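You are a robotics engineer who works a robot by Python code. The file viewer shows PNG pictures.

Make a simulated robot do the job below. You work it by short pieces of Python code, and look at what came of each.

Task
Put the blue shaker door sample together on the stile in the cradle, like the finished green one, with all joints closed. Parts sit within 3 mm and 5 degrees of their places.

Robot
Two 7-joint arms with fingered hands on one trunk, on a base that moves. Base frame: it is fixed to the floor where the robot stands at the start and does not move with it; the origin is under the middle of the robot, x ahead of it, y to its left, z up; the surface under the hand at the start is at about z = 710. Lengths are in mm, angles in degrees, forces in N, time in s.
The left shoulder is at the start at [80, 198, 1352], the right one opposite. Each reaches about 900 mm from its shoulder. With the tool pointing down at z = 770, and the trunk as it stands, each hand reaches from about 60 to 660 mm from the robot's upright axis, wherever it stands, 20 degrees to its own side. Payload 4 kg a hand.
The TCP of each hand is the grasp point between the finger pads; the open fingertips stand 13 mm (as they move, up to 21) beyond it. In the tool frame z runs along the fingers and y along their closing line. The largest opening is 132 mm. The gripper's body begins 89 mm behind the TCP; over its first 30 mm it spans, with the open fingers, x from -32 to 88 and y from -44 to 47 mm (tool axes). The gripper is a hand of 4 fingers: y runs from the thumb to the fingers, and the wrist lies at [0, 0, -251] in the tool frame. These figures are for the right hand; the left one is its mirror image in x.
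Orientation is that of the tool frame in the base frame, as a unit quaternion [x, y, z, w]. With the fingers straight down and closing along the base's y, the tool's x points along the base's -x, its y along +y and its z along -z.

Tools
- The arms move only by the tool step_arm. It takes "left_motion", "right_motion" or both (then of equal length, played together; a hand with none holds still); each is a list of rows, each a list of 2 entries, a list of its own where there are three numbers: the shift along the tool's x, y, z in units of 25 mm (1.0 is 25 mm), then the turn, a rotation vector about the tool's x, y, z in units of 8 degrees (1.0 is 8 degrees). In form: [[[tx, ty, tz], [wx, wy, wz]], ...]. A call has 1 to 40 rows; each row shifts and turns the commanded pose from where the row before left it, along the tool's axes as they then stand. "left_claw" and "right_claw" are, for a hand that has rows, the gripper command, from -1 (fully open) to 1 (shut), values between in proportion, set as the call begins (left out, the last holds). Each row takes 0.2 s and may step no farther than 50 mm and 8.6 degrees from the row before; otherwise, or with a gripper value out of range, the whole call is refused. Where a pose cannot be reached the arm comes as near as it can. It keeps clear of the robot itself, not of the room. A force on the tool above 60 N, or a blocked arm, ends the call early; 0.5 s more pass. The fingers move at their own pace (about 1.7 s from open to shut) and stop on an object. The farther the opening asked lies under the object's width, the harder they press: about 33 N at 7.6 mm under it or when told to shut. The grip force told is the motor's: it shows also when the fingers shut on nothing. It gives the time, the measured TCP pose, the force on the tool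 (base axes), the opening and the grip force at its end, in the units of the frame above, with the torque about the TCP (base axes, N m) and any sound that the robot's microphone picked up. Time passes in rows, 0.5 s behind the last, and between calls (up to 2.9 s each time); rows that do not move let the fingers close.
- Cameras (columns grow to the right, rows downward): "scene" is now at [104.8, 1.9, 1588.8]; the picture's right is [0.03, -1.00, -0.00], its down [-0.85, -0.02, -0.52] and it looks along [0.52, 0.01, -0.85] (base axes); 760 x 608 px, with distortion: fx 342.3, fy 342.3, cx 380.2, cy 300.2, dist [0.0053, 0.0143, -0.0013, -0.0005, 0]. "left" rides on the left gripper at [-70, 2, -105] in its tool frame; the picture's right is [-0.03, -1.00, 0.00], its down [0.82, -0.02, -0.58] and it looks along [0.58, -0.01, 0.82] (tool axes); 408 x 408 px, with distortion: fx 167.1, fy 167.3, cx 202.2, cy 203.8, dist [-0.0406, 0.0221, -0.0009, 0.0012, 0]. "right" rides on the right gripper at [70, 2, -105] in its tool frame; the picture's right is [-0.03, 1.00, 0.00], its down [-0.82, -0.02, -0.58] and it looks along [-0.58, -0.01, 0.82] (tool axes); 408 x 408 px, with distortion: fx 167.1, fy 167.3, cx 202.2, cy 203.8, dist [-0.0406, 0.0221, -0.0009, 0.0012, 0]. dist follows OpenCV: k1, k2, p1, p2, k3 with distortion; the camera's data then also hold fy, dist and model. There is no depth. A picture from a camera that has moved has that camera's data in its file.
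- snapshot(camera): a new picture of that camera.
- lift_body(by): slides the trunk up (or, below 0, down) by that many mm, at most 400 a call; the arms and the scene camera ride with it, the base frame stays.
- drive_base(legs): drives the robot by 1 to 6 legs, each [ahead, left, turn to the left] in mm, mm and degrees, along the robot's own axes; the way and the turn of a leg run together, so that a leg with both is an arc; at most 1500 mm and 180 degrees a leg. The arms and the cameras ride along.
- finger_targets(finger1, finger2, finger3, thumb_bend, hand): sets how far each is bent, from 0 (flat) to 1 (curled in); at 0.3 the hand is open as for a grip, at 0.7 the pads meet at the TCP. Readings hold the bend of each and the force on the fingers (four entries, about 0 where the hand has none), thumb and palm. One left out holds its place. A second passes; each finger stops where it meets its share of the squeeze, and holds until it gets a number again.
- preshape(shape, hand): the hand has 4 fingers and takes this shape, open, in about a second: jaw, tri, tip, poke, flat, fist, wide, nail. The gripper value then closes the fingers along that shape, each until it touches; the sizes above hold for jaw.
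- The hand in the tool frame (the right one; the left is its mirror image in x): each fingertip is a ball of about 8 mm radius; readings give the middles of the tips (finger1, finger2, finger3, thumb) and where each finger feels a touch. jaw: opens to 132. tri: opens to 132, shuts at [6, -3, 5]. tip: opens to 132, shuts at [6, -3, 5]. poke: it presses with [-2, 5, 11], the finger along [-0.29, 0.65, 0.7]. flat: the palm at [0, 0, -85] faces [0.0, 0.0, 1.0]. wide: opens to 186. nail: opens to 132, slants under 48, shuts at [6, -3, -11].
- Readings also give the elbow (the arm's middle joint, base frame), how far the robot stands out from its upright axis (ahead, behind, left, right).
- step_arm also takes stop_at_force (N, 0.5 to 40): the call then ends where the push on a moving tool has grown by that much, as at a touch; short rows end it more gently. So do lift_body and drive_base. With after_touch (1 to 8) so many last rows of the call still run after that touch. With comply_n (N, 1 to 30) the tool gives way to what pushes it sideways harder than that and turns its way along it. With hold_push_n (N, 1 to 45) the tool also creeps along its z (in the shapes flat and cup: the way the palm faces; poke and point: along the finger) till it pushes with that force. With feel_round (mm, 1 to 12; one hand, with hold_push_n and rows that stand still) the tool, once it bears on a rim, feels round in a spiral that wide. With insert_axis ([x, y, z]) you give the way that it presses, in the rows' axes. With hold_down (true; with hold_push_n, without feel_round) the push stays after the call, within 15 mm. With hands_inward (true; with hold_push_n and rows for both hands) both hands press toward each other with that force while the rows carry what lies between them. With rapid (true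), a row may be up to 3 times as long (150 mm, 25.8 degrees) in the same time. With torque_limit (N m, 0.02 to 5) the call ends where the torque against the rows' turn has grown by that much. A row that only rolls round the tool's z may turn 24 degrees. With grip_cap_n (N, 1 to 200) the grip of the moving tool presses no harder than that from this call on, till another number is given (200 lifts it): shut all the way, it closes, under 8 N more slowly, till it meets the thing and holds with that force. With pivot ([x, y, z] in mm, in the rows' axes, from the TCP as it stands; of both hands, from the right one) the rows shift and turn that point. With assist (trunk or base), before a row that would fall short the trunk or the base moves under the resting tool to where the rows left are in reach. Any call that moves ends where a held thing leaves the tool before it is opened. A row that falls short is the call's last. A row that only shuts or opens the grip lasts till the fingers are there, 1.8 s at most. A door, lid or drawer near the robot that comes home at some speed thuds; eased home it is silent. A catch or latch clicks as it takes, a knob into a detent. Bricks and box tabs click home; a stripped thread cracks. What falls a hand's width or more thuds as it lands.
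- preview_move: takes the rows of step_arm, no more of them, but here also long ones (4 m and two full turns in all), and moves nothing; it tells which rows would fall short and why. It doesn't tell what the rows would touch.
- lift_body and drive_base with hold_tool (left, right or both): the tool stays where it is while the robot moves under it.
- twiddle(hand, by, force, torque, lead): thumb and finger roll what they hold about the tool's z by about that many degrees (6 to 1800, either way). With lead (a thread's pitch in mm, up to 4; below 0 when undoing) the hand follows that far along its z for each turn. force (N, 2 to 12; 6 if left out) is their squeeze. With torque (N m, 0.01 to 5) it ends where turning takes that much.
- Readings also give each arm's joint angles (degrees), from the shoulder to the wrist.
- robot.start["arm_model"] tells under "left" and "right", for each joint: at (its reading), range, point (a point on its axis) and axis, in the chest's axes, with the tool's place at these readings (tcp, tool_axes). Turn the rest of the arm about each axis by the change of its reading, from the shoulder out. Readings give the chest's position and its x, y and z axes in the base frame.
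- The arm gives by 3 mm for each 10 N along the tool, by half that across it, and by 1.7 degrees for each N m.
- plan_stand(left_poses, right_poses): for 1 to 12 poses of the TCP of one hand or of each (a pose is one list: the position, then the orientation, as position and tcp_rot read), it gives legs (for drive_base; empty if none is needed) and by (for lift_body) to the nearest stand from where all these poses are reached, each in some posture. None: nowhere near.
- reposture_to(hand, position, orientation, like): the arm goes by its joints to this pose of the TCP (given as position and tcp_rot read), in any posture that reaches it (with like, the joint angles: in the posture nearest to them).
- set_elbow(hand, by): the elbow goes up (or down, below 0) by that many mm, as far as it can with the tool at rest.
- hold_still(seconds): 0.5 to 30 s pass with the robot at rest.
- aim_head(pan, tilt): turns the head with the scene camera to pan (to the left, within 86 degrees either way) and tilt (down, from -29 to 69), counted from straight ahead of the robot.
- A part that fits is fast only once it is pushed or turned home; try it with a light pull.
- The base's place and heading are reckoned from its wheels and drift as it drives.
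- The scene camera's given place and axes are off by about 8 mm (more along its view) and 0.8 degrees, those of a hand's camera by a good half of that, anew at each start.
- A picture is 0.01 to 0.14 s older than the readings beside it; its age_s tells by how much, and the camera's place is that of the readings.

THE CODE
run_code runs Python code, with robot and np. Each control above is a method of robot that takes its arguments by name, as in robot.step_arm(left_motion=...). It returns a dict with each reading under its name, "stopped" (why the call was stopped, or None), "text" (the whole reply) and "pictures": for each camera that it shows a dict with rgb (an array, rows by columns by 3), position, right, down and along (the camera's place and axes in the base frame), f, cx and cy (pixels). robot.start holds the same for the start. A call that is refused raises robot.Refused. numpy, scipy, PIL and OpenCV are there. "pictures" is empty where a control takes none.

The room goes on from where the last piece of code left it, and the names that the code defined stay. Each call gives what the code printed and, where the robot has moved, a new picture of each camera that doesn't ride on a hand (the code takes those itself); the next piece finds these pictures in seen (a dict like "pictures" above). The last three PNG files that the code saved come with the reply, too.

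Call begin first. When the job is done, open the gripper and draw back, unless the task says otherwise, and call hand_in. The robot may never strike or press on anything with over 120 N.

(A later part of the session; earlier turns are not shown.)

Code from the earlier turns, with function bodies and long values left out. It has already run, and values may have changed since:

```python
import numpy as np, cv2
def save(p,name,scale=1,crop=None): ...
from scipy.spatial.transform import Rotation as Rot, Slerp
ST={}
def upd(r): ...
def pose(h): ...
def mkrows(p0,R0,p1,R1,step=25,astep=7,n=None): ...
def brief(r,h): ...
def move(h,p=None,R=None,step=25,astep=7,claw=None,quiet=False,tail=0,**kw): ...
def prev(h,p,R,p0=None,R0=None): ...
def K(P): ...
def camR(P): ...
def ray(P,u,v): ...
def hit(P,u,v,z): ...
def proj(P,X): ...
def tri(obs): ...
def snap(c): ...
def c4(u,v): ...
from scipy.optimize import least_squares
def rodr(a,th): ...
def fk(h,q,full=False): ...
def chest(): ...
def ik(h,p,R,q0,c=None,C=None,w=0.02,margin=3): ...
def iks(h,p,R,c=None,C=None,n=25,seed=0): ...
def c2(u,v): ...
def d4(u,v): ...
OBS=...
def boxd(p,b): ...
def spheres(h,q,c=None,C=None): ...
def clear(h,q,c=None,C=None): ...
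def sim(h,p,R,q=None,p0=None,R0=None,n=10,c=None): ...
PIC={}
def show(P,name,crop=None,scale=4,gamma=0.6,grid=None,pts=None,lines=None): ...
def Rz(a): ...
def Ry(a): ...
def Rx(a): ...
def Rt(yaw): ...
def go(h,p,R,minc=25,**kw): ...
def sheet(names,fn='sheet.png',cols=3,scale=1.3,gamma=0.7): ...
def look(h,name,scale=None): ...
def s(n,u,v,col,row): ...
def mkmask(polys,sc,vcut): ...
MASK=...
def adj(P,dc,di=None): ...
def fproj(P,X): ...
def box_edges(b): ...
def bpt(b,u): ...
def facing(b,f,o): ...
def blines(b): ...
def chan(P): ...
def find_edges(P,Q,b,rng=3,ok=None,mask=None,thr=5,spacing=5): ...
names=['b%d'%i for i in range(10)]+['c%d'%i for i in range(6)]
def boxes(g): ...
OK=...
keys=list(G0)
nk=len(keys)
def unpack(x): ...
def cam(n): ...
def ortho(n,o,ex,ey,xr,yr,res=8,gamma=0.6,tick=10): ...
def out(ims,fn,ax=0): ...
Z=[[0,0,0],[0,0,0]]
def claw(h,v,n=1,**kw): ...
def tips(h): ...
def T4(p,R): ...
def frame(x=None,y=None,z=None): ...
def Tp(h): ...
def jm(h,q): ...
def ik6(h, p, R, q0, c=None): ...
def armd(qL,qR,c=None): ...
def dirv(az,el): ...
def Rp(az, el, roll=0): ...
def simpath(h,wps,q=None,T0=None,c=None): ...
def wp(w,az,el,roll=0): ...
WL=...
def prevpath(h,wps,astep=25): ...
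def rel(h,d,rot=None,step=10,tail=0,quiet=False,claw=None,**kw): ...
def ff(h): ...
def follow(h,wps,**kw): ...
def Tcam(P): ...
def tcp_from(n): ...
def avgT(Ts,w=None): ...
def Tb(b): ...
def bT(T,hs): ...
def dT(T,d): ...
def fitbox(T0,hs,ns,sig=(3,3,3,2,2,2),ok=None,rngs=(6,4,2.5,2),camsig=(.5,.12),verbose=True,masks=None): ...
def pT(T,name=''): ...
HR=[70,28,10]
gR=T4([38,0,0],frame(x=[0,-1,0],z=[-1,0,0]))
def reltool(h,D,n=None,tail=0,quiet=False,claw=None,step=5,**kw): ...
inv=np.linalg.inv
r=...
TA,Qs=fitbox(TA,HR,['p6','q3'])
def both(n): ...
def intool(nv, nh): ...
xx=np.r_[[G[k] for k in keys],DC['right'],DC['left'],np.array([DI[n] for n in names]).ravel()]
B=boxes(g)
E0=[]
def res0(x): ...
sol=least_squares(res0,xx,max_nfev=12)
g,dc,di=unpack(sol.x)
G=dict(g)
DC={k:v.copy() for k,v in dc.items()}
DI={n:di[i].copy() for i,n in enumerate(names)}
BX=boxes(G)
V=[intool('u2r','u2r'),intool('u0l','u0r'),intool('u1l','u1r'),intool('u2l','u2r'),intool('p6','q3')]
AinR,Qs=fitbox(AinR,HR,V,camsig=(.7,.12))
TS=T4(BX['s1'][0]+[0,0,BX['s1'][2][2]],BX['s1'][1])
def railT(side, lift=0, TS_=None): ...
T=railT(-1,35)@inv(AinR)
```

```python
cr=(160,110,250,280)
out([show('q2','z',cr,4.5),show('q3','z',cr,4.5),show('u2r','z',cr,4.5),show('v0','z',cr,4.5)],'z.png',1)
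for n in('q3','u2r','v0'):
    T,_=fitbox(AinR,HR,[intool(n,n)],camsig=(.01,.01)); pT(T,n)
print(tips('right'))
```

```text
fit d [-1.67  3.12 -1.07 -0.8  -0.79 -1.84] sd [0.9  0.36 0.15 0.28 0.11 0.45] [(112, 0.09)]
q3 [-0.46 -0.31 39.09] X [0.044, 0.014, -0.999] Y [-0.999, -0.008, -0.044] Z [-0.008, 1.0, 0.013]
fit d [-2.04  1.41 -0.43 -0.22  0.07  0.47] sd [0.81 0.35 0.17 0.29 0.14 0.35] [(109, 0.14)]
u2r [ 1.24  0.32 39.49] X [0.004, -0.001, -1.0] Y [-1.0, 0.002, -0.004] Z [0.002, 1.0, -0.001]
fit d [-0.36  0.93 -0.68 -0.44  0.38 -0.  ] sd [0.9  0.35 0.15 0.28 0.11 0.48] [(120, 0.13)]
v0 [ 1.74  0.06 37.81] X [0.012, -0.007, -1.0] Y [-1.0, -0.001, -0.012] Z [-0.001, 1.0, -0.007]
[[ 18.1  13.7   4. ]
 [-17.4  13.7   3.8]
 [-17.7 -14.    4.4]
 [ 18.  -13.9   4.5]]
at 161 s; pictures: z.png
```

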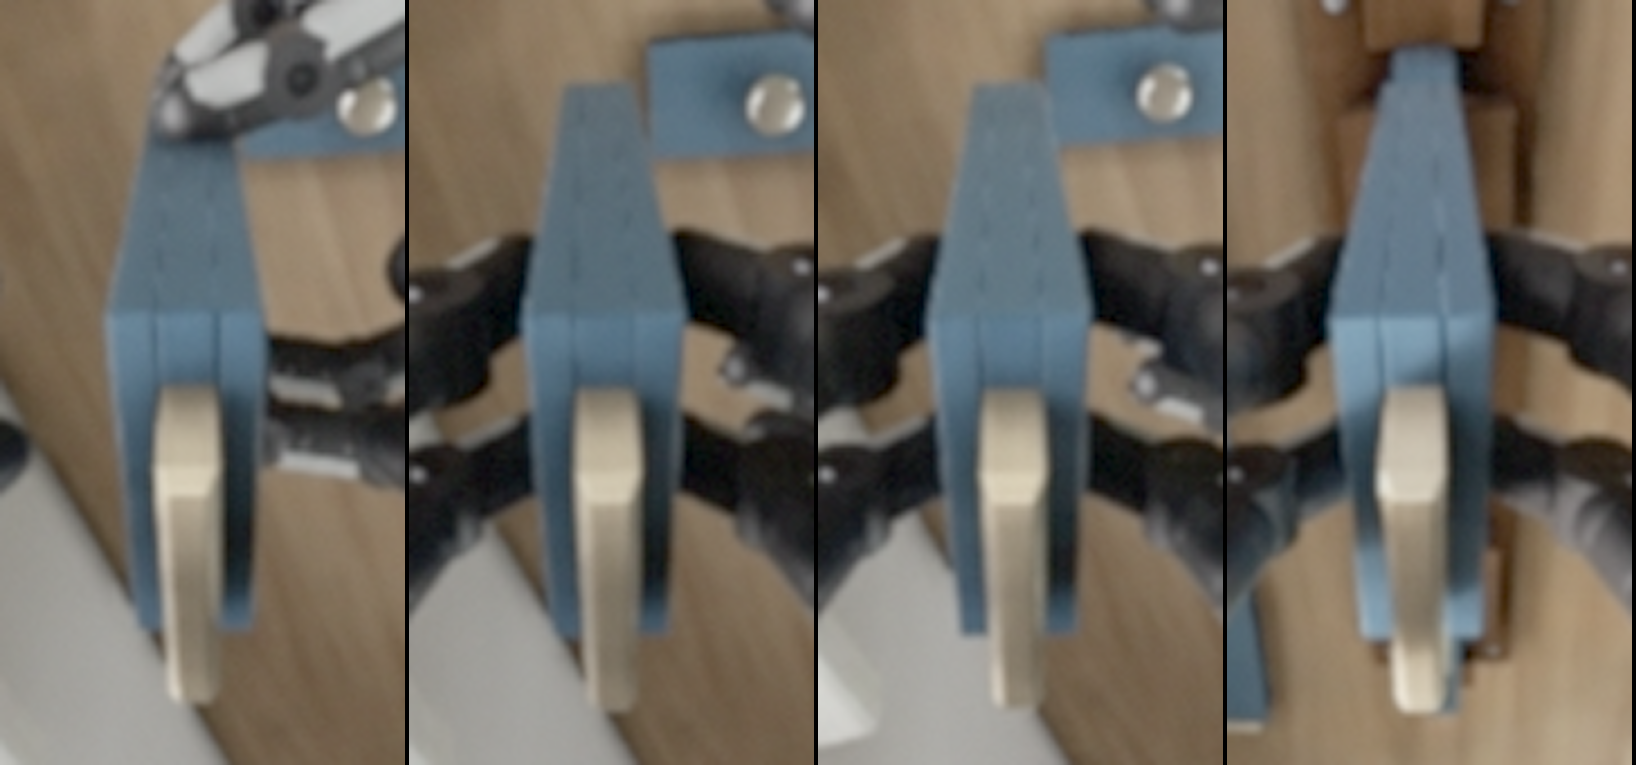

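```python
def blob(n,X,r=4):
    P=PIC[n]; uv=fproj(cam(n),np.array([X],float))[0][0]; a=P['rgb'][...,2].astype(float)
    for it in range(3):
        u0,v0=int(round(uv[0])),int(round(uv[1]))
        if not(r<u0<a.shape[1]-r-1 and r<v0<a.shape[0]-r-1): return None
        w=a[v0-r:v0+r+1,u0-r:u0+r+1]; bg=np.percentile(w,25)
        if w.max()-bg<50: return None
        w=np.clip((w-bg)/(w.max()-bg)-0.2,0,0.35); yy,xx=np.mgrid[-r:r+1,-r:r+1]
        uv=np.array([u0+(w*xx).sum()/w.sum(),v0+(w*yy).sum()/w.sum()])
    return uv
SCR=[]
for sx in(-1,1):
    for sy in(-1,1):
        X=(TS@[sx*186,sy*33,-55,1])[:3]
        for it in range(2):
            obs=[(cam(n),*blob(n,X,6 if it==0 else 5)) for n in names if (lambda uv,z:z[0]>0 and 8<uv[0,0]<400 and 8<uv[0,1]<400 and not MASK[PIC[n]['hand']][int(uv[0,1]),int(uv[0,0])])(*fproj(cam(n),X[None])) and blob(n,X,6 if it==0 else 5) is not None]
            X,rs=tri(obs)
        print((inv(TS)@np.r_[X,1])[:3],np.array(rs).tolist()); SCR.append(X)
AinR2=avgT([AinR,T]); 
reltool('right',T4([0,0,12],np.eye(3)),step=3,tail=3,stop_at_force=3)
look('right','v1')
T1,_=fitbox(AinR,HR,[intool('v1','v1')],camsig=(.01,.01),sig=(1,1,2,2,2,.3)); pT(T1,'in hand')
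pT(inv(TS)@tcp_from('v1')@T1@T4([-90,0,0],np.eye(3)),'tenon tip in stile (cam pose)')
pT(inv(TS)@Tp('right')@T1@T4([-90,0,0],np.eye(3)),'tenon tip in stile (reading)')
for X in SCR[:2]: print(blob('v1',X)-fproj(cam('v1'),X[None])[0][0])
show(cam('v1'),'z',(165,95,245,190),10,lines=blines(BX['s1'])+blines(bT(tcp_from('v1')@T1,HR)),pts=SCR)
```

```text
[-184.99  -32.63  -55.7 ] [[-0.2, -0.0], [-0.3, 0.1], [0.3, 0.2], [0.3, -0.4], [0.0, 0.3], [-0.1, -0.1], [0.5, -1.0]]
[-185.3    31.25  -56.36] [[0.2, 1.2], [-0.3, 1.5], [0.9, 0.7], [1.1, -0.2], [-1.2, 0.0], [-0.4, 0.5], [-2.3, 0.0]]
[187.1 -32.9 -54.6] [[2.3, 0.8], [1.4, 0.8], [-0.2, 2.0], [-1.6, -4.2], [-0.1, 1.1], [0.4, -0.4], [0.9, 0.5], [-0.8, 0.4]]
[186.16  32.19 -57.26] [[0.8, -0.7], [-0.4, 0.2], [-0.3, 0.1], [-0.4, -0.1], [0.8, -0.1], [-0.5, -0.4]]
right p [ 628.2 -428.4  911. ] F [ 0.5  1.  -1.5] M [0.03 0.03 0.  ] open 15.4 gf 33.5 stop None
fit d [-0.03  0.79 -0.63 -0.36  0.41  0.01] sd [0.68 0.32 0.15 0.28 0.11 0.26] [(120, 0.16)]
in hand [ 1.88  0.12 37.49] X [0.012, -0.007, -1.0] Y [-1.0, -0.0, -0.012] Z [0.0, 1.0, -0.007]
tenon tip in stile (cam pose) [-142.77   -0.8     2.92] X [0.003, 0.001, 1.0] Y [1.0, -0.012, -0.003] Z [0.012, 1.0, -0.001]
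tenon tip in stile (reading) [-142.14   -0.63    2.88] X [0.002, -0.001, 1.0] Y [1.0, -0.01, -0.002] Z [0.01, 1.0, 0.001]
[ 0.02 -0.01]
Traceback (most recent call last):
  File "code38", line 26, in <module>
    for X in SCR[:2]: print(blob('v1',X)-fproj(cam('v1'),X[None])[0][0])
                            ~~~~~~~~~~~~^~~~~~~~~~~~~~~~~~~~~~~~~~~~~~~
TypeError: unsupported operand type(s) for -: 'NoneType' and 'float'
at 163 s; pictures: scene
```

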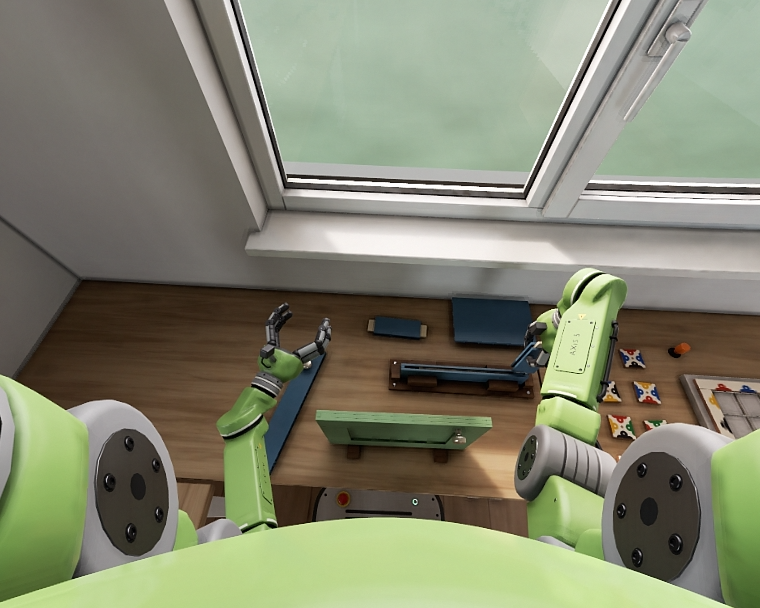

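```python
a=show(cam('v1'),'z',(170,95,240,175),10,lines=blines(BX['s1'])+blines(bT(tcp_from('v1')@T1,HR)),pts=SCR)
Tcur=avgT([tcp_from('v1'),Tp('right')])
D=inv(Tcur)@railT(-1,22.5)@inv(T1); print(D[:3,3],np.degrees(Rot.from_matrix(D[:3,:3]).as_rotvec()))
reltool('right',D,tail=3)
look('right','v2')
pT(inv(TS)@tcp_from('v2')@T1@T4([-90,0,0],np.eye(3)),'tenon tip in stile (cam pose)')
pT(inv(TS)@Tp('right')@T1@T4([-90,0,0],np.eye(3)),'tenon tip in stile (reading)')
out([a,show(cam('v2'),'z',(170,95,240,175),10,pts=SCR)],'z.png',1)
```

```text
[-0.13  0.79  0.39] [ 0.03 -0.15 -0.62]
right p [ 627.8 -429.2  909.6] F [ 0.  -0.5 -0.6] M [0.02 0.01 0.  ] open 15.2 gf 33.6 stop None
tenon tip in stile (cam pose) [-143.12   -0.45    0.75] X [0.002, -0.001, 1.0] Y [1.0, -0.002, -0.002] Z [0.002, 1.0, 0.001]
tenon tip in stile (reading) [-142.94   -0.62    1.48] X [0.002, 0.001, 1.0] Y [1.0, -0.001, -0.002] Z [0.001, 1.0, -0.001]
at 164 s; pictures: scene, z.png
```

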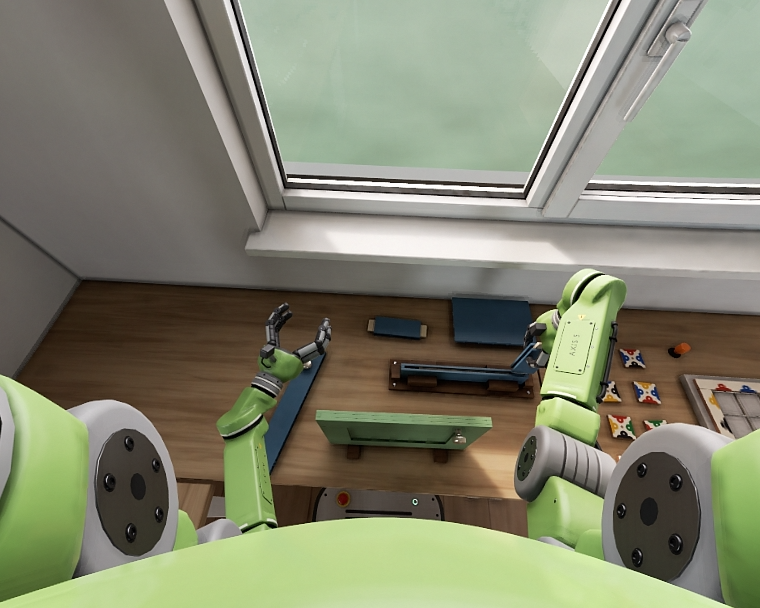

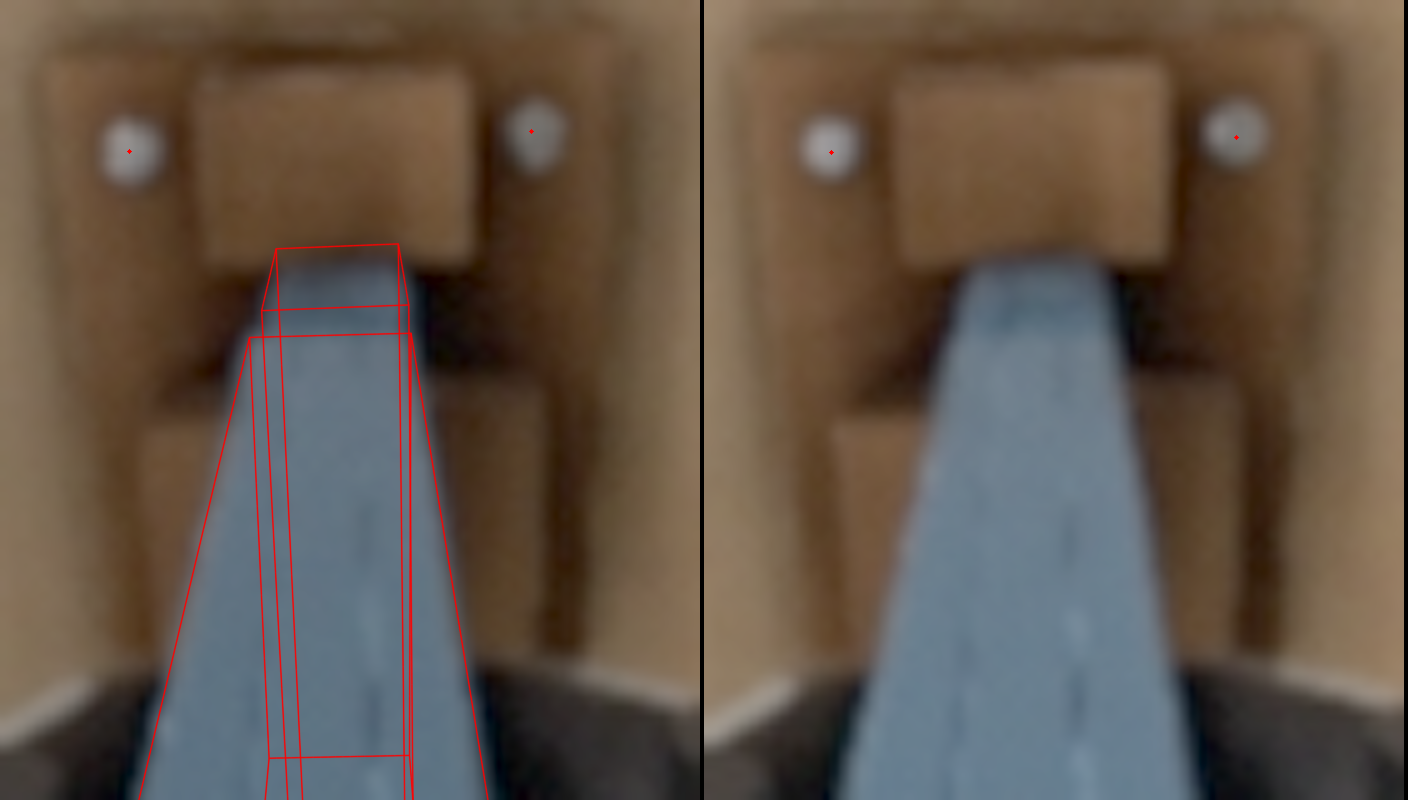

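```python
def depth(h,inh): 
    return (inv(TS)@Tp(h)@inh)
def down(h,d,f,step=1,**kw):
    r=rel(h,[0,0,-d],step=step,stop_at_force=f,quiet=True,**kw); 
    r2=upd(robot.hold_still(seconds=0.5)); 
    print('z',ST[h+'_position'],'F',ST[h+'_force'],'M',ST[h+'_moment'],'|',(r['stopped'] or '')[:70],[l for l in r['text'].split('\n') if 'sound' in l or 'hear' in l]); return r
rel('right',[-0.3,0.5,0],step=1,quiet=True)
r=down('right',8,6); print(depth('right',T1@T4([-70,0,0],np.eye(3)))[:3,3])
```

```text
z [626.7, -428.2, 903.1] F [-0.1, 0.0, -1.2] M [0.02, 0.02, -0.01] |  []
[-142.07    0.68   14.98]
at 166 s; pictures: scene
```

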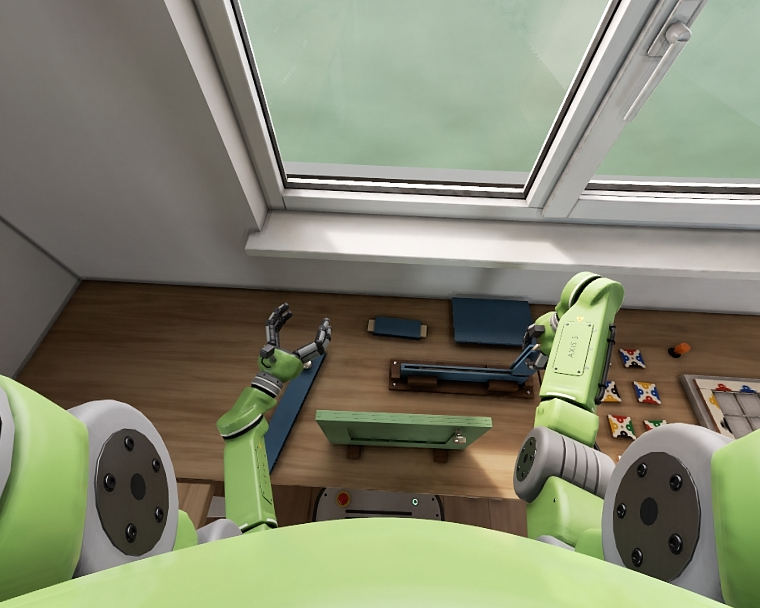

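```python
SH=T4([-70,0,0],np.eye(3))
for i in range(4):
    r=down('right',5,8); print('   shoulder',depth('right',T1@SH)[:3,3])
    if r['stopped']: break
ff('right')
```

```text
z [628.9, -427.5, 896.8] F [0.3, 0.3, -0.1] M [0.03, -0.03, 0.01] |  []
   shoulder [-141.33   -1.5     8.68]
z [627.9, -428.0, 893.3] F [-0.7, 1.1, -0.6] M [0.04, -0.02, -0.03] |  []
   shoulder [-141.54   -0.51    5.18]
z [627.1, -427.8, 886.7] F [0.0, 0.5, -0.3] M [0.07, -0.01, 0.01] |  []
   shoulder [-141.36    0.29   -1.42]
z [628.1, -427.7, 883.9] F [-0.8, 0.9, 3.4] M [0.04, 0.04, -0.04] |  []
   shoulder [-141.39   -0.85   -4.22]
   fingers [31.6, 31.3, 32.0, 0.1, 30.6, 0.0] tips [ 18.1  13.7   4.  -17.4  13.7   3.8 -17.7 -14.    4.4  18.  -13.9   4.5]
at 174 s; pictures: scene
```

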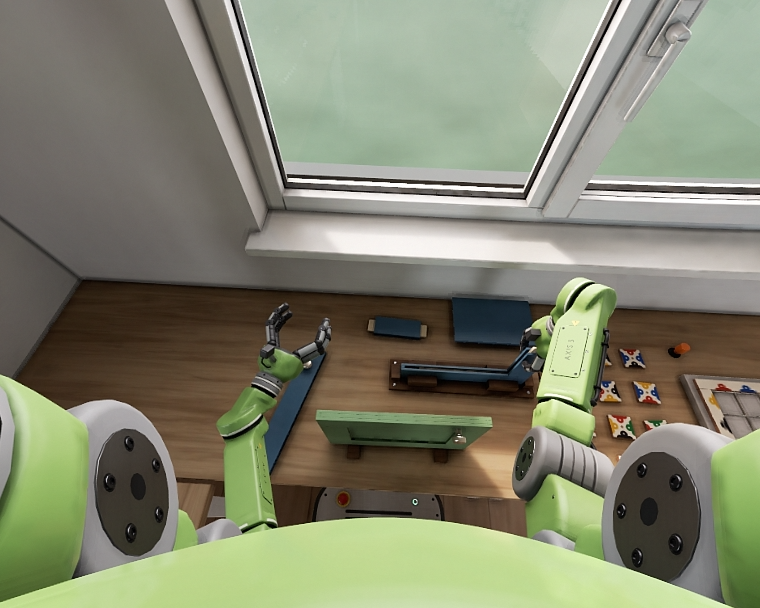

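```python
look('right','v3')
r=upd(robot.step_arm(right_motion=[Z]*8,hold_push_n=20)); brief(r,'right'); print(r['text'][-500:]); ff('right')
look('right','v4')
cr=(160,100,250,280)
out([show('v2','z',cr,4.5),show('v3','z',cr,4.5),show('v4','z',cr,4.5)],'z.png',1)
```

```text
right p [ 629.3 -427.5  882.7] F [-0.4  1.3 18.3] M [0.06 0.01 0.03] open 16.0 gf 32.4 stop None
7.9, 10.7, 3.7], [-18.1, -8.9, 3.9], [17.9, -8.5, 3.8]]
right_joint angles: [23.8, -19.9, 58.4, 53.9, 143.2, 111.4, -58.8]
right_elbow: [345.9, -301.9, 1155.0]
right joints allow a turn about the tool's z of: [230.0, -120.0]
trunk travel left (down, up): [-833.0, 7.0]
robot x, y, heading: [197.5, -72.8, 0.0]
stands out: [504.0, 275.0, 337.0, 448.0]
chest position: [194.3, -70.1, 1424.4]
chest axes: [[1.0, 0.0005, 0.001], [-0.0005, 1.0, -0.0014], [-0.001, 0.0014, 1.0]]
head pan, tilt: [1.6, 58.7]
   fingers [34.8, 34.4, 33.0, 0.1, 34.9, 0.0] tips [ 18.1  13.7   4.  -17.4  13.7   3.8 -17.7 -14.    4.4  18.  -13.9   4.5]
at 176 s; pictures: scene, z.png
```

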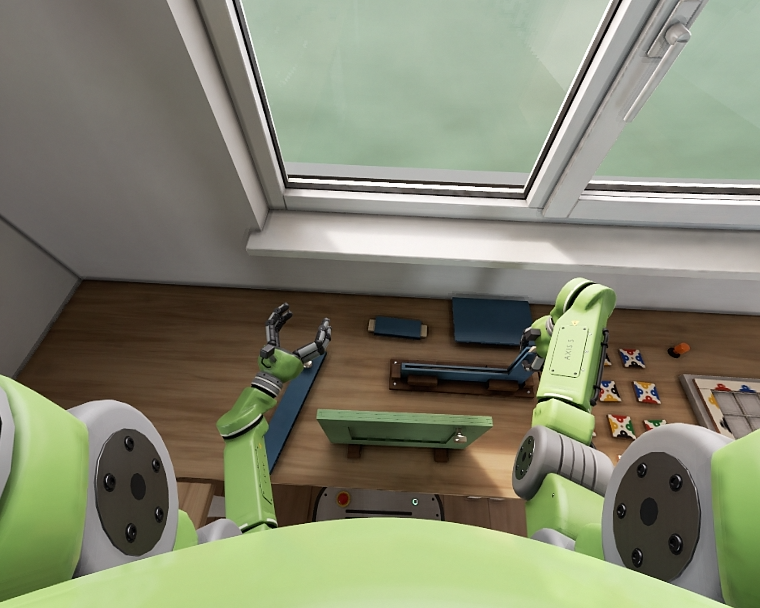

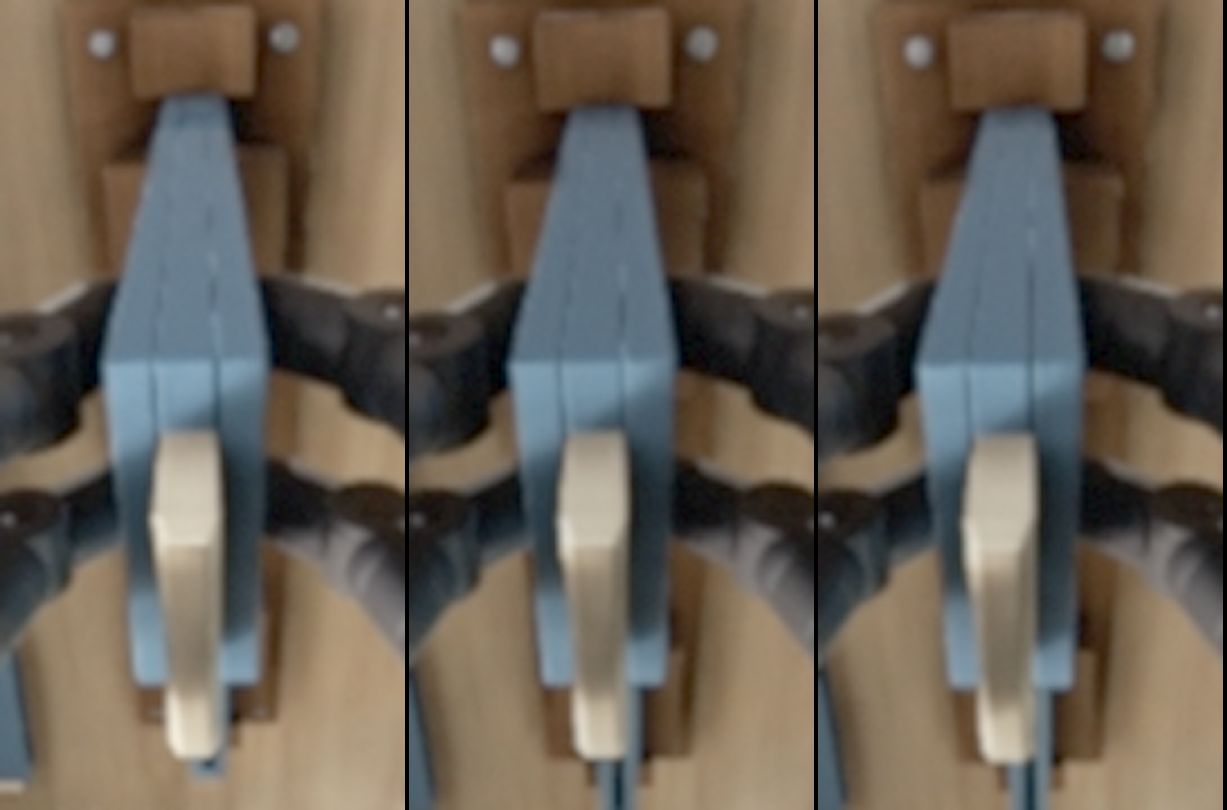

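```python
r=upd(robot.hold_still(seconds=0.5)); brief(r,'right')
r=claw('right',0.0,2); brief(r,'right')
rel('right',[0,0,85],step=15)
look('right','w0')
go('right',[690,-420,975],Rt(0),tail=2); look('right','w1')
go('right',[780,-400,930],Rt(0),tail=2); look('right','w2')
TAw=railT(-1)
out([show(cam(n),'z',(100,0,310,290),2.7,lines=blines(BX['s1'])+blines(bT(TAw,HR))) for n in('w0','w1','w2')],'z.png',1)
```

```text
right p [ 629.5 -427.5  882.7] F [-2.2  1.1 18.1] M [0.03 0.08 0.05] open 16.0 gf 32.9 stop None
right p [ 631.  -427.6  883. ] F [ 0.5 -1.8  0.2] M [-0.03 -0.02  0.01] open 65.3 gf 0.1 stop None
right p [ 628.6 -429.2  957.6] F [-0.8 -0.1  0. ] M [ 0.02 -0.02  0.02] open 65.4 gf 0.1 stop None
right p [ 689.3 -419.9  974.7] F [-0.7  0.9 -0.6] M [ 0.   -0.02 -0.02] open 65.4 gf 0.1 stop None
   err [-0.7  0.1 -0.3] ang 0.3 J [19.9, -4.6, 52.5, 59.3, 128.7, 136.3, 18.7]
right p [ 779.7 -399.4  927. ] F [-0.8  0.3  0. ] M [0.02 0.   0.02] open 65.4 gf 0.1 stop None
   err [-0.3  0.6 -3. ] ang 0.4 J [14.5, 20.2, 29.9, 45.5, 140.6, 117.4, 36.4]
at 186 s; pictures: scene, z.png
```

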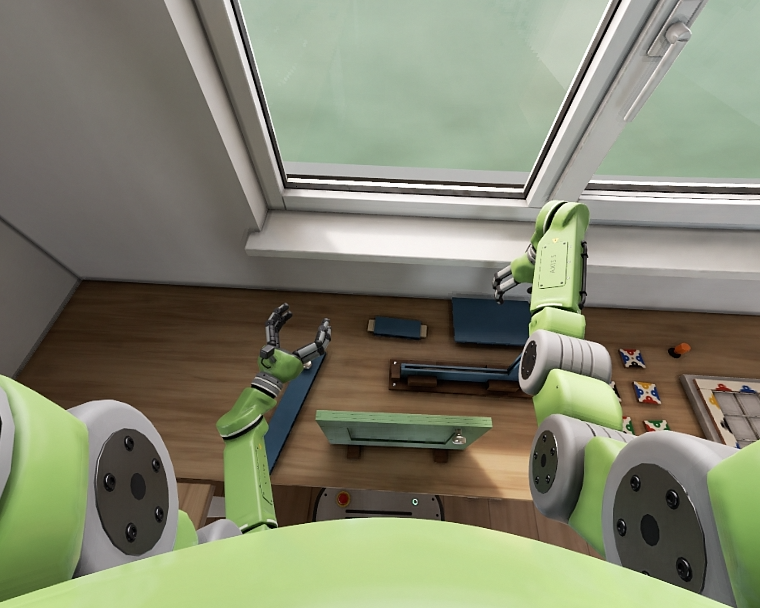

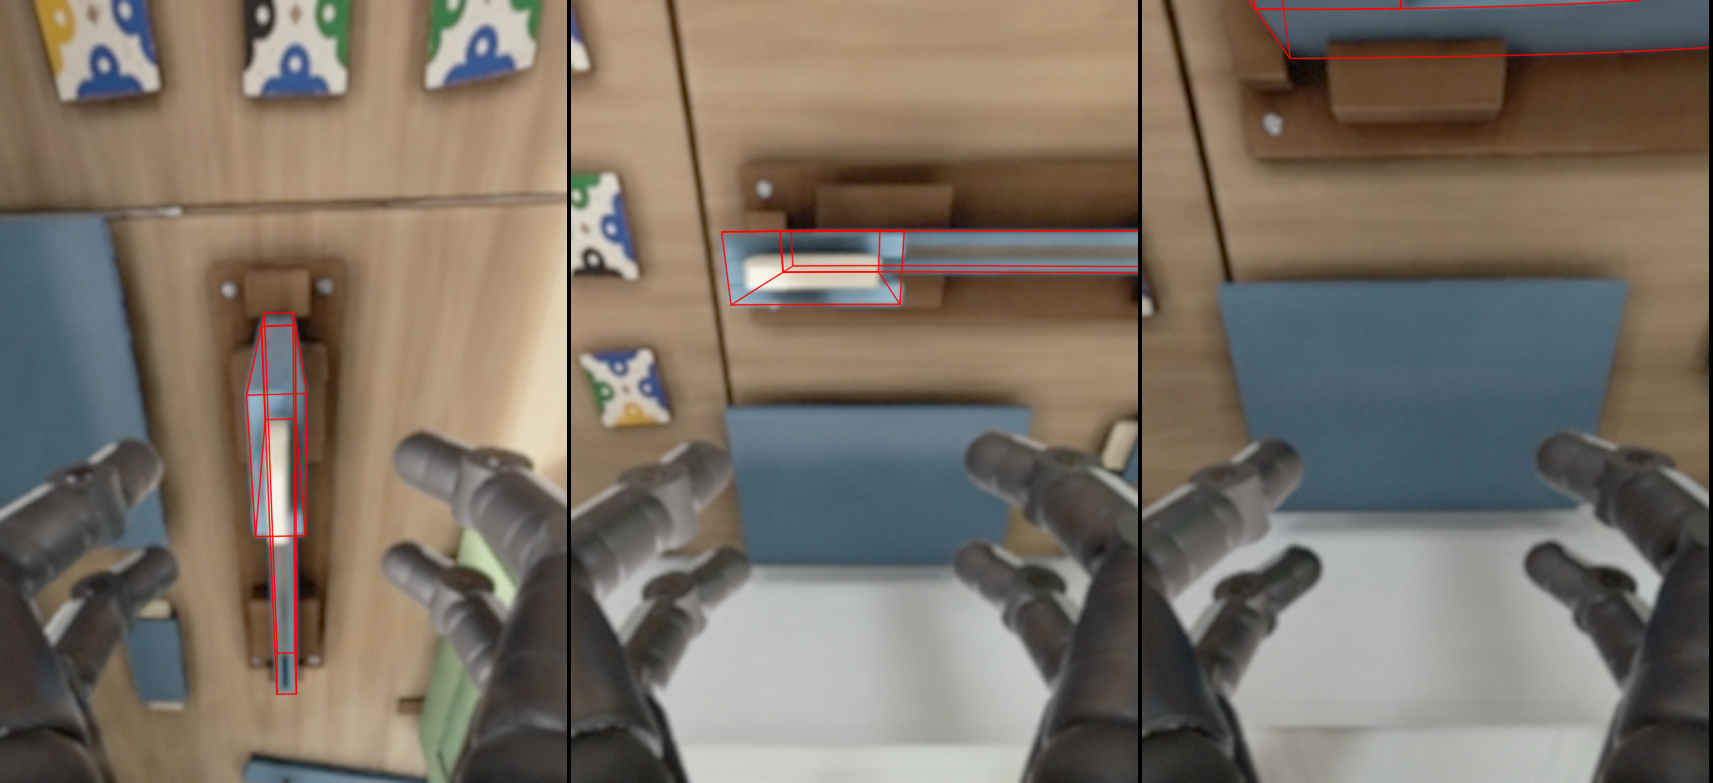

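```python
OBS['railA']=([615,-462,700],[642,-400,942])
go('right',[780,-420,940],Rt(0),quiet=True,minc=15)
go('right',[760,-420,960],Rt(90),quiet=True,minc=15)
go('right',[750,-420,960],Rt(170),minc=15,tail=2); look('right','w3')
T,Qs=fitbox(railT(-1),HR,['w0','w1','w3'],sig=(5,2,2,1,1,1),ok=lambda a,b:not(a[0]<0 and b[0]<0)); pT(inv(TS)@T,'rail in stile')
out([show(Qs[2],'z',(130,100,280,300),5,lines=blines(BX['s1'])+blines(bT(T,HR))),show(Qs[2],'z',(130,100,280,300),5)],'z.png',1)
```

```text
right p [ 751.1 -418.6  958.5] F [ 0.7 -0.6  0.5] M [ 0.   -0.01  0.01] open 65.4 gf 0.0 stop None
   err [ 1.1  1.4 -1.5] ang 0.2 J [17.5, 7.0, 58.8, 28.2, 141.8, 115.3, -135.9]
fit d [ 0.22 -0.27 -0.58  0.62 -0.12  0.01] sd [0.72 0.47 0.45 0.19 0.12 0.22] [(132, 0.2), (121, 0.08), (105, 0.12)]
rail in stile [-142.27   -0.58   70.22] X [0.0, 0.002, 1.0] Y [1.0, 0.011, -0.0] Z [-0.011, 1.0, -0.002]
at 193 s; pictures: scene, z.png
```

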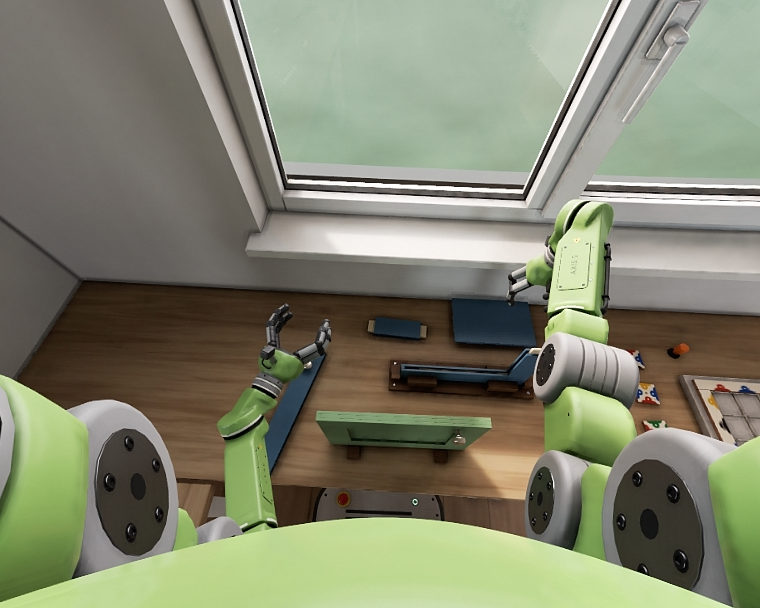

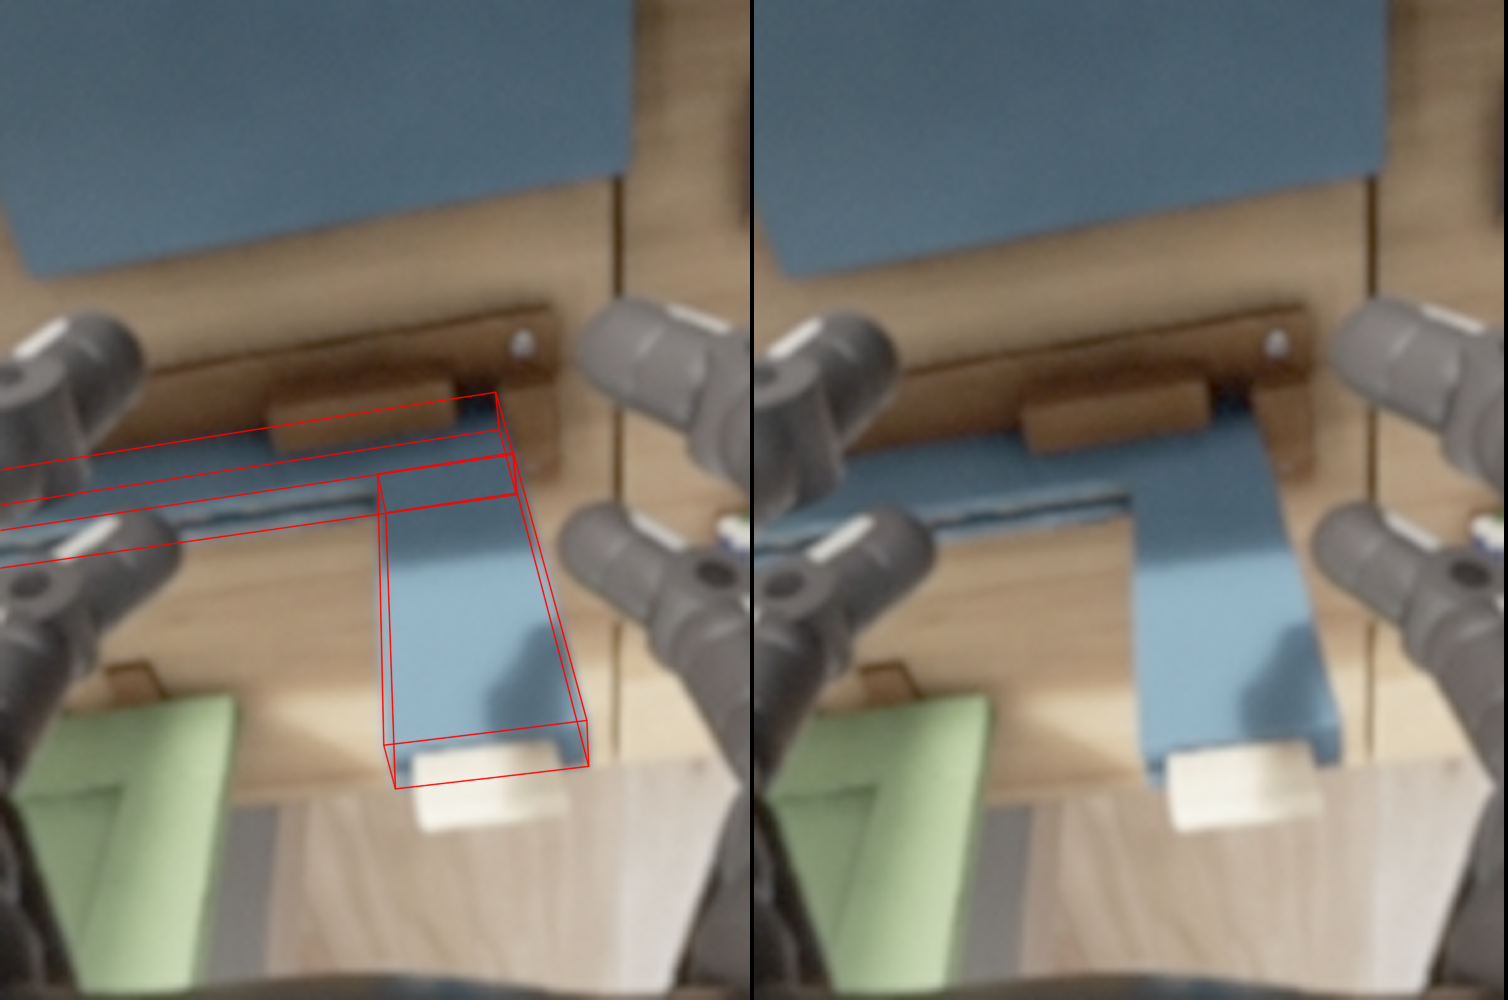

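```python
TAs=T
for n in('v0','v1','v2','v3','v4','w0','w1','w3'):
    print(n,tcp_from(n)[:3,3],PIC[n]['tcp'][0],[None if blob(n,X) is None else (blob(n,X)-fproj(cam(n),X[None])[0][0]).round(2).tolist() for X in SCR[:2]])
okr=lambda a,b:not(a[0]<0 and b[0]<0)
for n in('v3','v4','w0','w1','w3'):
    Tn,_=fitbox(TAs,HR,[n],sig=(8,4,2,1,1,.2),ok=okr,camsig=(.01,.01),rngs=(8,5,3,2)); pT(inv(TS)@Tn,n)
out([show(cam(n),'z',(160,100,250,280),4.5,lines=blines(bT(TAs,HR))) for n in('v3','v4','w0')],'z.png',1)
```

```text
v0 [ 628.01 -429.8   923.38] [ 628.8 -428.3  922. ] [[-0.15, 0.15], [1.15, -0.09]]
v1 [ 628.11 -429.01  911.04] [ 628.2 -428.4  911. ] [[0.02, -0.01], None]
v2 [ 627.88 -429.42  908.87] [ 627.8 -429.2  909.6] [[-0.29, -0.57], [0.07, -0.57]]
v3 [ 628.67 -428.86  883.25] [ 628.1 -427.7  883.9] [[-0.56, -0.54], [-0.3, -0.48]]
v4 [ 628.55 -428.65  883.12] [ 629.3 -427.5  882.7] [[-0.15, -0.46], [0.89, -0.4]]
w0 [ 627.51 -430.31  957.65] [ 628.6 -429.2  957.6] [[-0.51, 0.17], [0.5, -0.01]]
w1 [ 690.4  -420.8   974.67] [ 689.3 -419.9  974.7] [[-2.93, -3.48], [-0.25, -0.49]]
w3 [ 750.83 -419.58  959.08] [ 751.1 -418.6  958.5] [[-0.88, -0.11], None]
fit d [-1.81  0.16 -0.61 -0.5   0.17  0.01] sd [0.47 0.31 0.15 0.28 0.11 0.19] [(124, 0.11)]
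v3 [-142.11   -1.19   68.41] X [0.0, -0.001, 1.0] Y [1.0, 0.002, -0.0] Z [-0.002, 1.0, 0.001]
fit d [-1.23  0.24 -0.16 -0.37  0.38  0.05] sd [0.49 0.31 0.16 0.3  0.12 0.19] [(124, 0.15)]
v4 [-142.02   -0.73   68.99] X [0.001, -0.005, 1.0] Y [1.0, 0.004, -0.001] Z [-0.004, 1.0, 0.005]
fit d [ 0.67 -0.67 -0.12 -0.87 -0.25  0.08] sd [1.06 0.48 0.22 0.37 0.17 0.19] [(131, 0.16)]
w0 [-142.94   -0.7    70.89] X [0.002, 0.007, 1.0] Y [1.0, -0.004, -0.002] Z [0.004, 1.0, -0.007]
fit d [ 2.13  0.24 -0.02  0.17 -0.03  0.  ] sd [1.21 0.36 0.09 0.16 0.11 0.2 ] [(120, 0.07)]
w1 [-142.02   -0.59   72.35] X [0.0, 0.003, 1.0] Y [1.0, 0.014, -0.0] Z [-0.014, 1.0, -0.003]
fit d [-10.78   0.88  -1.39  -0.23   0.58  -0.01] sd [1.02 0.2  0.94 0.92 0.84 0.15] [(113, 0.13)]
w3 [-141.37   -1.98   59.44] X [0.0, -0.008, 1.0] Y [1.0, 0.007, 0.0] Z [-0.007, 1.0, 0.008]
at 193 s; pictures: z.png
```

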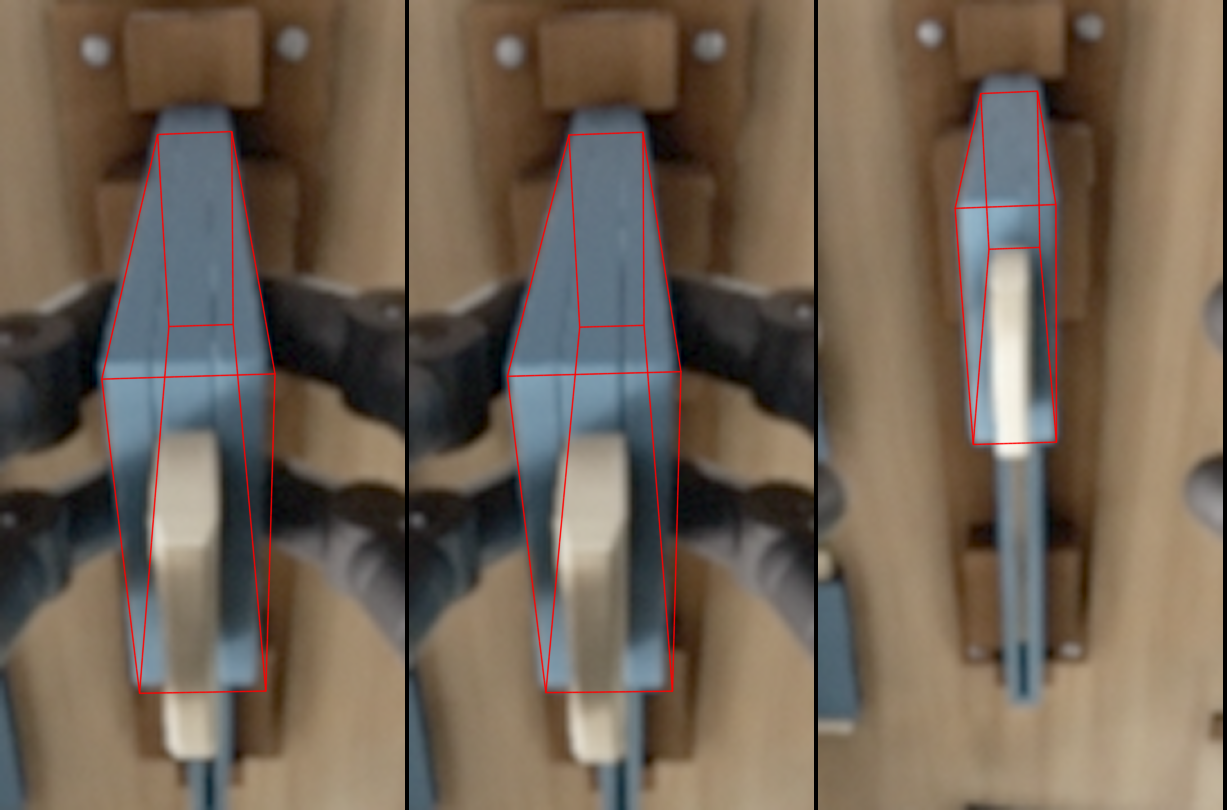

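```python
TS[2,3]=778.5
OBS['stile1']=([605,-480,700],[656,-100,780])
cB,RB,hB=BX['B']; gB=cB-30*RB[:,0]; print(gB)
go('right',[700,-500,1010],Rt(80),quiet=True)
go('right',[620,-590,1050],Rt(0))
c,C=chest()
for dz in(-100,-120,-140,-160):
    print(dz,clear('right',ST['right_joint angles'],c+[0,0,dz],C))
    q=sim('left',[gB[0],gB[1],724],Rt(85.4),q=[-25,20,20,40,150,100,-5],p0=np.array([gB[0],gB[1],800]),R0=Rt(85.4),c=c+[0,0,dz])
```

```text
[ 779.68 -139.48  720.23]
right p [ 620.4 -589.8 1048.7] F [ 0.  -0.4 -0.6] M [0.   0.01 0.  ] open 65.4 gf 0.1 stop None
   err [ 0.4  0.2 -1.3] ang 0.5 J [43.1, 2.9, 60.5, 50.8, 116.7, 151.9, -16.8]
-100 {'green': (115, 'ua2'), 'sill': (209, 'wr'), 'wall': (249, 'wr'), 'window': (311, 'fa'), 'table': (315, 'wr'), 'railA': (135, 'wr'), 'stile1': (265, 'wr')}
sim left [ 779.68 -139.48  724.  ] q [-28.  64. -15.  13. 160.  72.   3.] maxerr 18 {'sill': (29, 'fa'), 'wall': (70, 'fa')}
-120 {'green': (99, 'ua2'), 'sill': (202, 'wr'), 'wall': (243, 'wr'), 'window': (311, 'fa'), 'table': (295, 'wr'), 'railA': (121, 'wr'), 'stile1': (246, 'wr')}
sim left [ 779.68 -139.48  724.  ] q [-28.  63. -14.  15. 159.  76.   2.] maxerr 6 {'sill': (24, 'fa'), 'wall': (66, 'fa')}
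-140 {'green': (83, 'ua2'), 'sill': (197, 'wr'), 'wall': (239, 'wr'), 'window': (311, 'fa'), 'table': (275, 'wr'), 'railA': (109, 'wr'), 'stile1': (228, 'wr')}
sim left [ 779.68 -139.48  724.  ] q [-28.  52.  -1.  21. 155.  86.  -2.] maxerr 0 {'green': (64, 'ua2'), 'sill': (23, 'fa'), 'wall': (65, 'fa')}
-160 {'green': (69, 'ua2'), 'sill': (194, 'wr'), 'wall': (235, 'wr'), 'window': (311, 'fa'), 'table': (255, 'wr'), 'railA': (98, 'wr'), 'stile1': (210, 'wr')}
sim left [ 779.68 -139.48  724.  ] q [-28.  45.   8.  26. 152.  95.  -5.] maxerr 0 {'green': (45, 'ua2'), 'sill': (23, 'fa'), 'wall': (65, 'fa')}
at 200 s; pictures: scene
```

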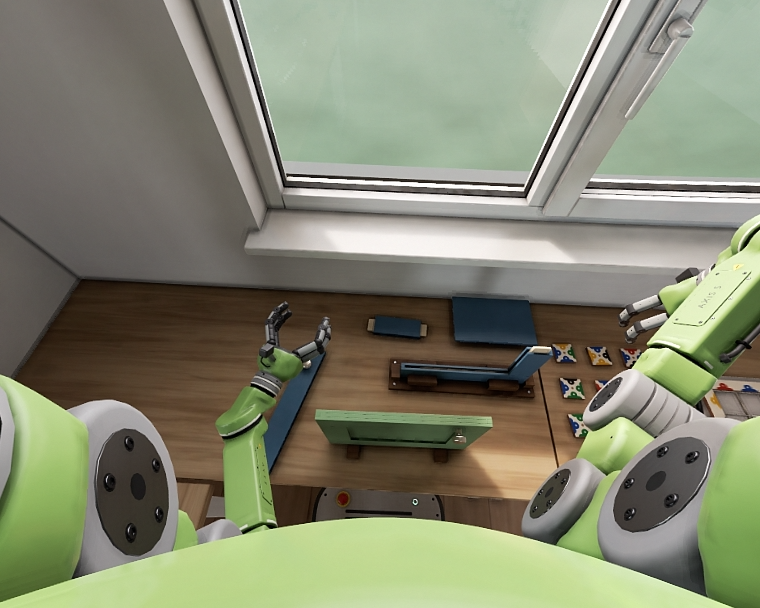

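```python
follow('left',[([700,130,975],Rp(-17,3))]+WL[::-1][1:],quiet=True)
print(ST['left_joint angles'])
go('left',[720,-60,900],Rt(90),quiet=True)
go('left',[740,-100,900],Rt(180),claw=0.5,tail=4); print(ST['stands out'],ST['robot x, y, heading'],ST['stands out'][0]+ST['robot x, y, heading'][0]-ST['left_position'][0])
look('left','x0'); look('scene','s5')
out([show('x0','z',(130,180,280,340),4.5,0.9,grid=10),show('w2','z',(150,180,260,300),5,0.9,grid=10)],'z.png',1)
show('s5','z2',(300,180,520,340),5,0.9,grid=10)
```

```text
clearance (54, 'green', 'fa')
[10.6, -8.8, 44.8, 60.2, 139.7, 118.7, -141.1]
left p [739.6 -97.8 900.1] F [ 0.1 -0.3 -0.9] M [0.01 0.   0.01] open 32.3 gf 0.1 stop None
   err [-0.4  2.2  0.1] ang 0.2 J [-25.7, 24.9, 14.0, 57.1, 140.0, 118.4, 75.9]
[594.0, 275.0, 286.0, 590.0] [197.5, -72.8, 0.0] 51.89999999999998
at 217 s; pictures: scene, z.png, z2.png
```

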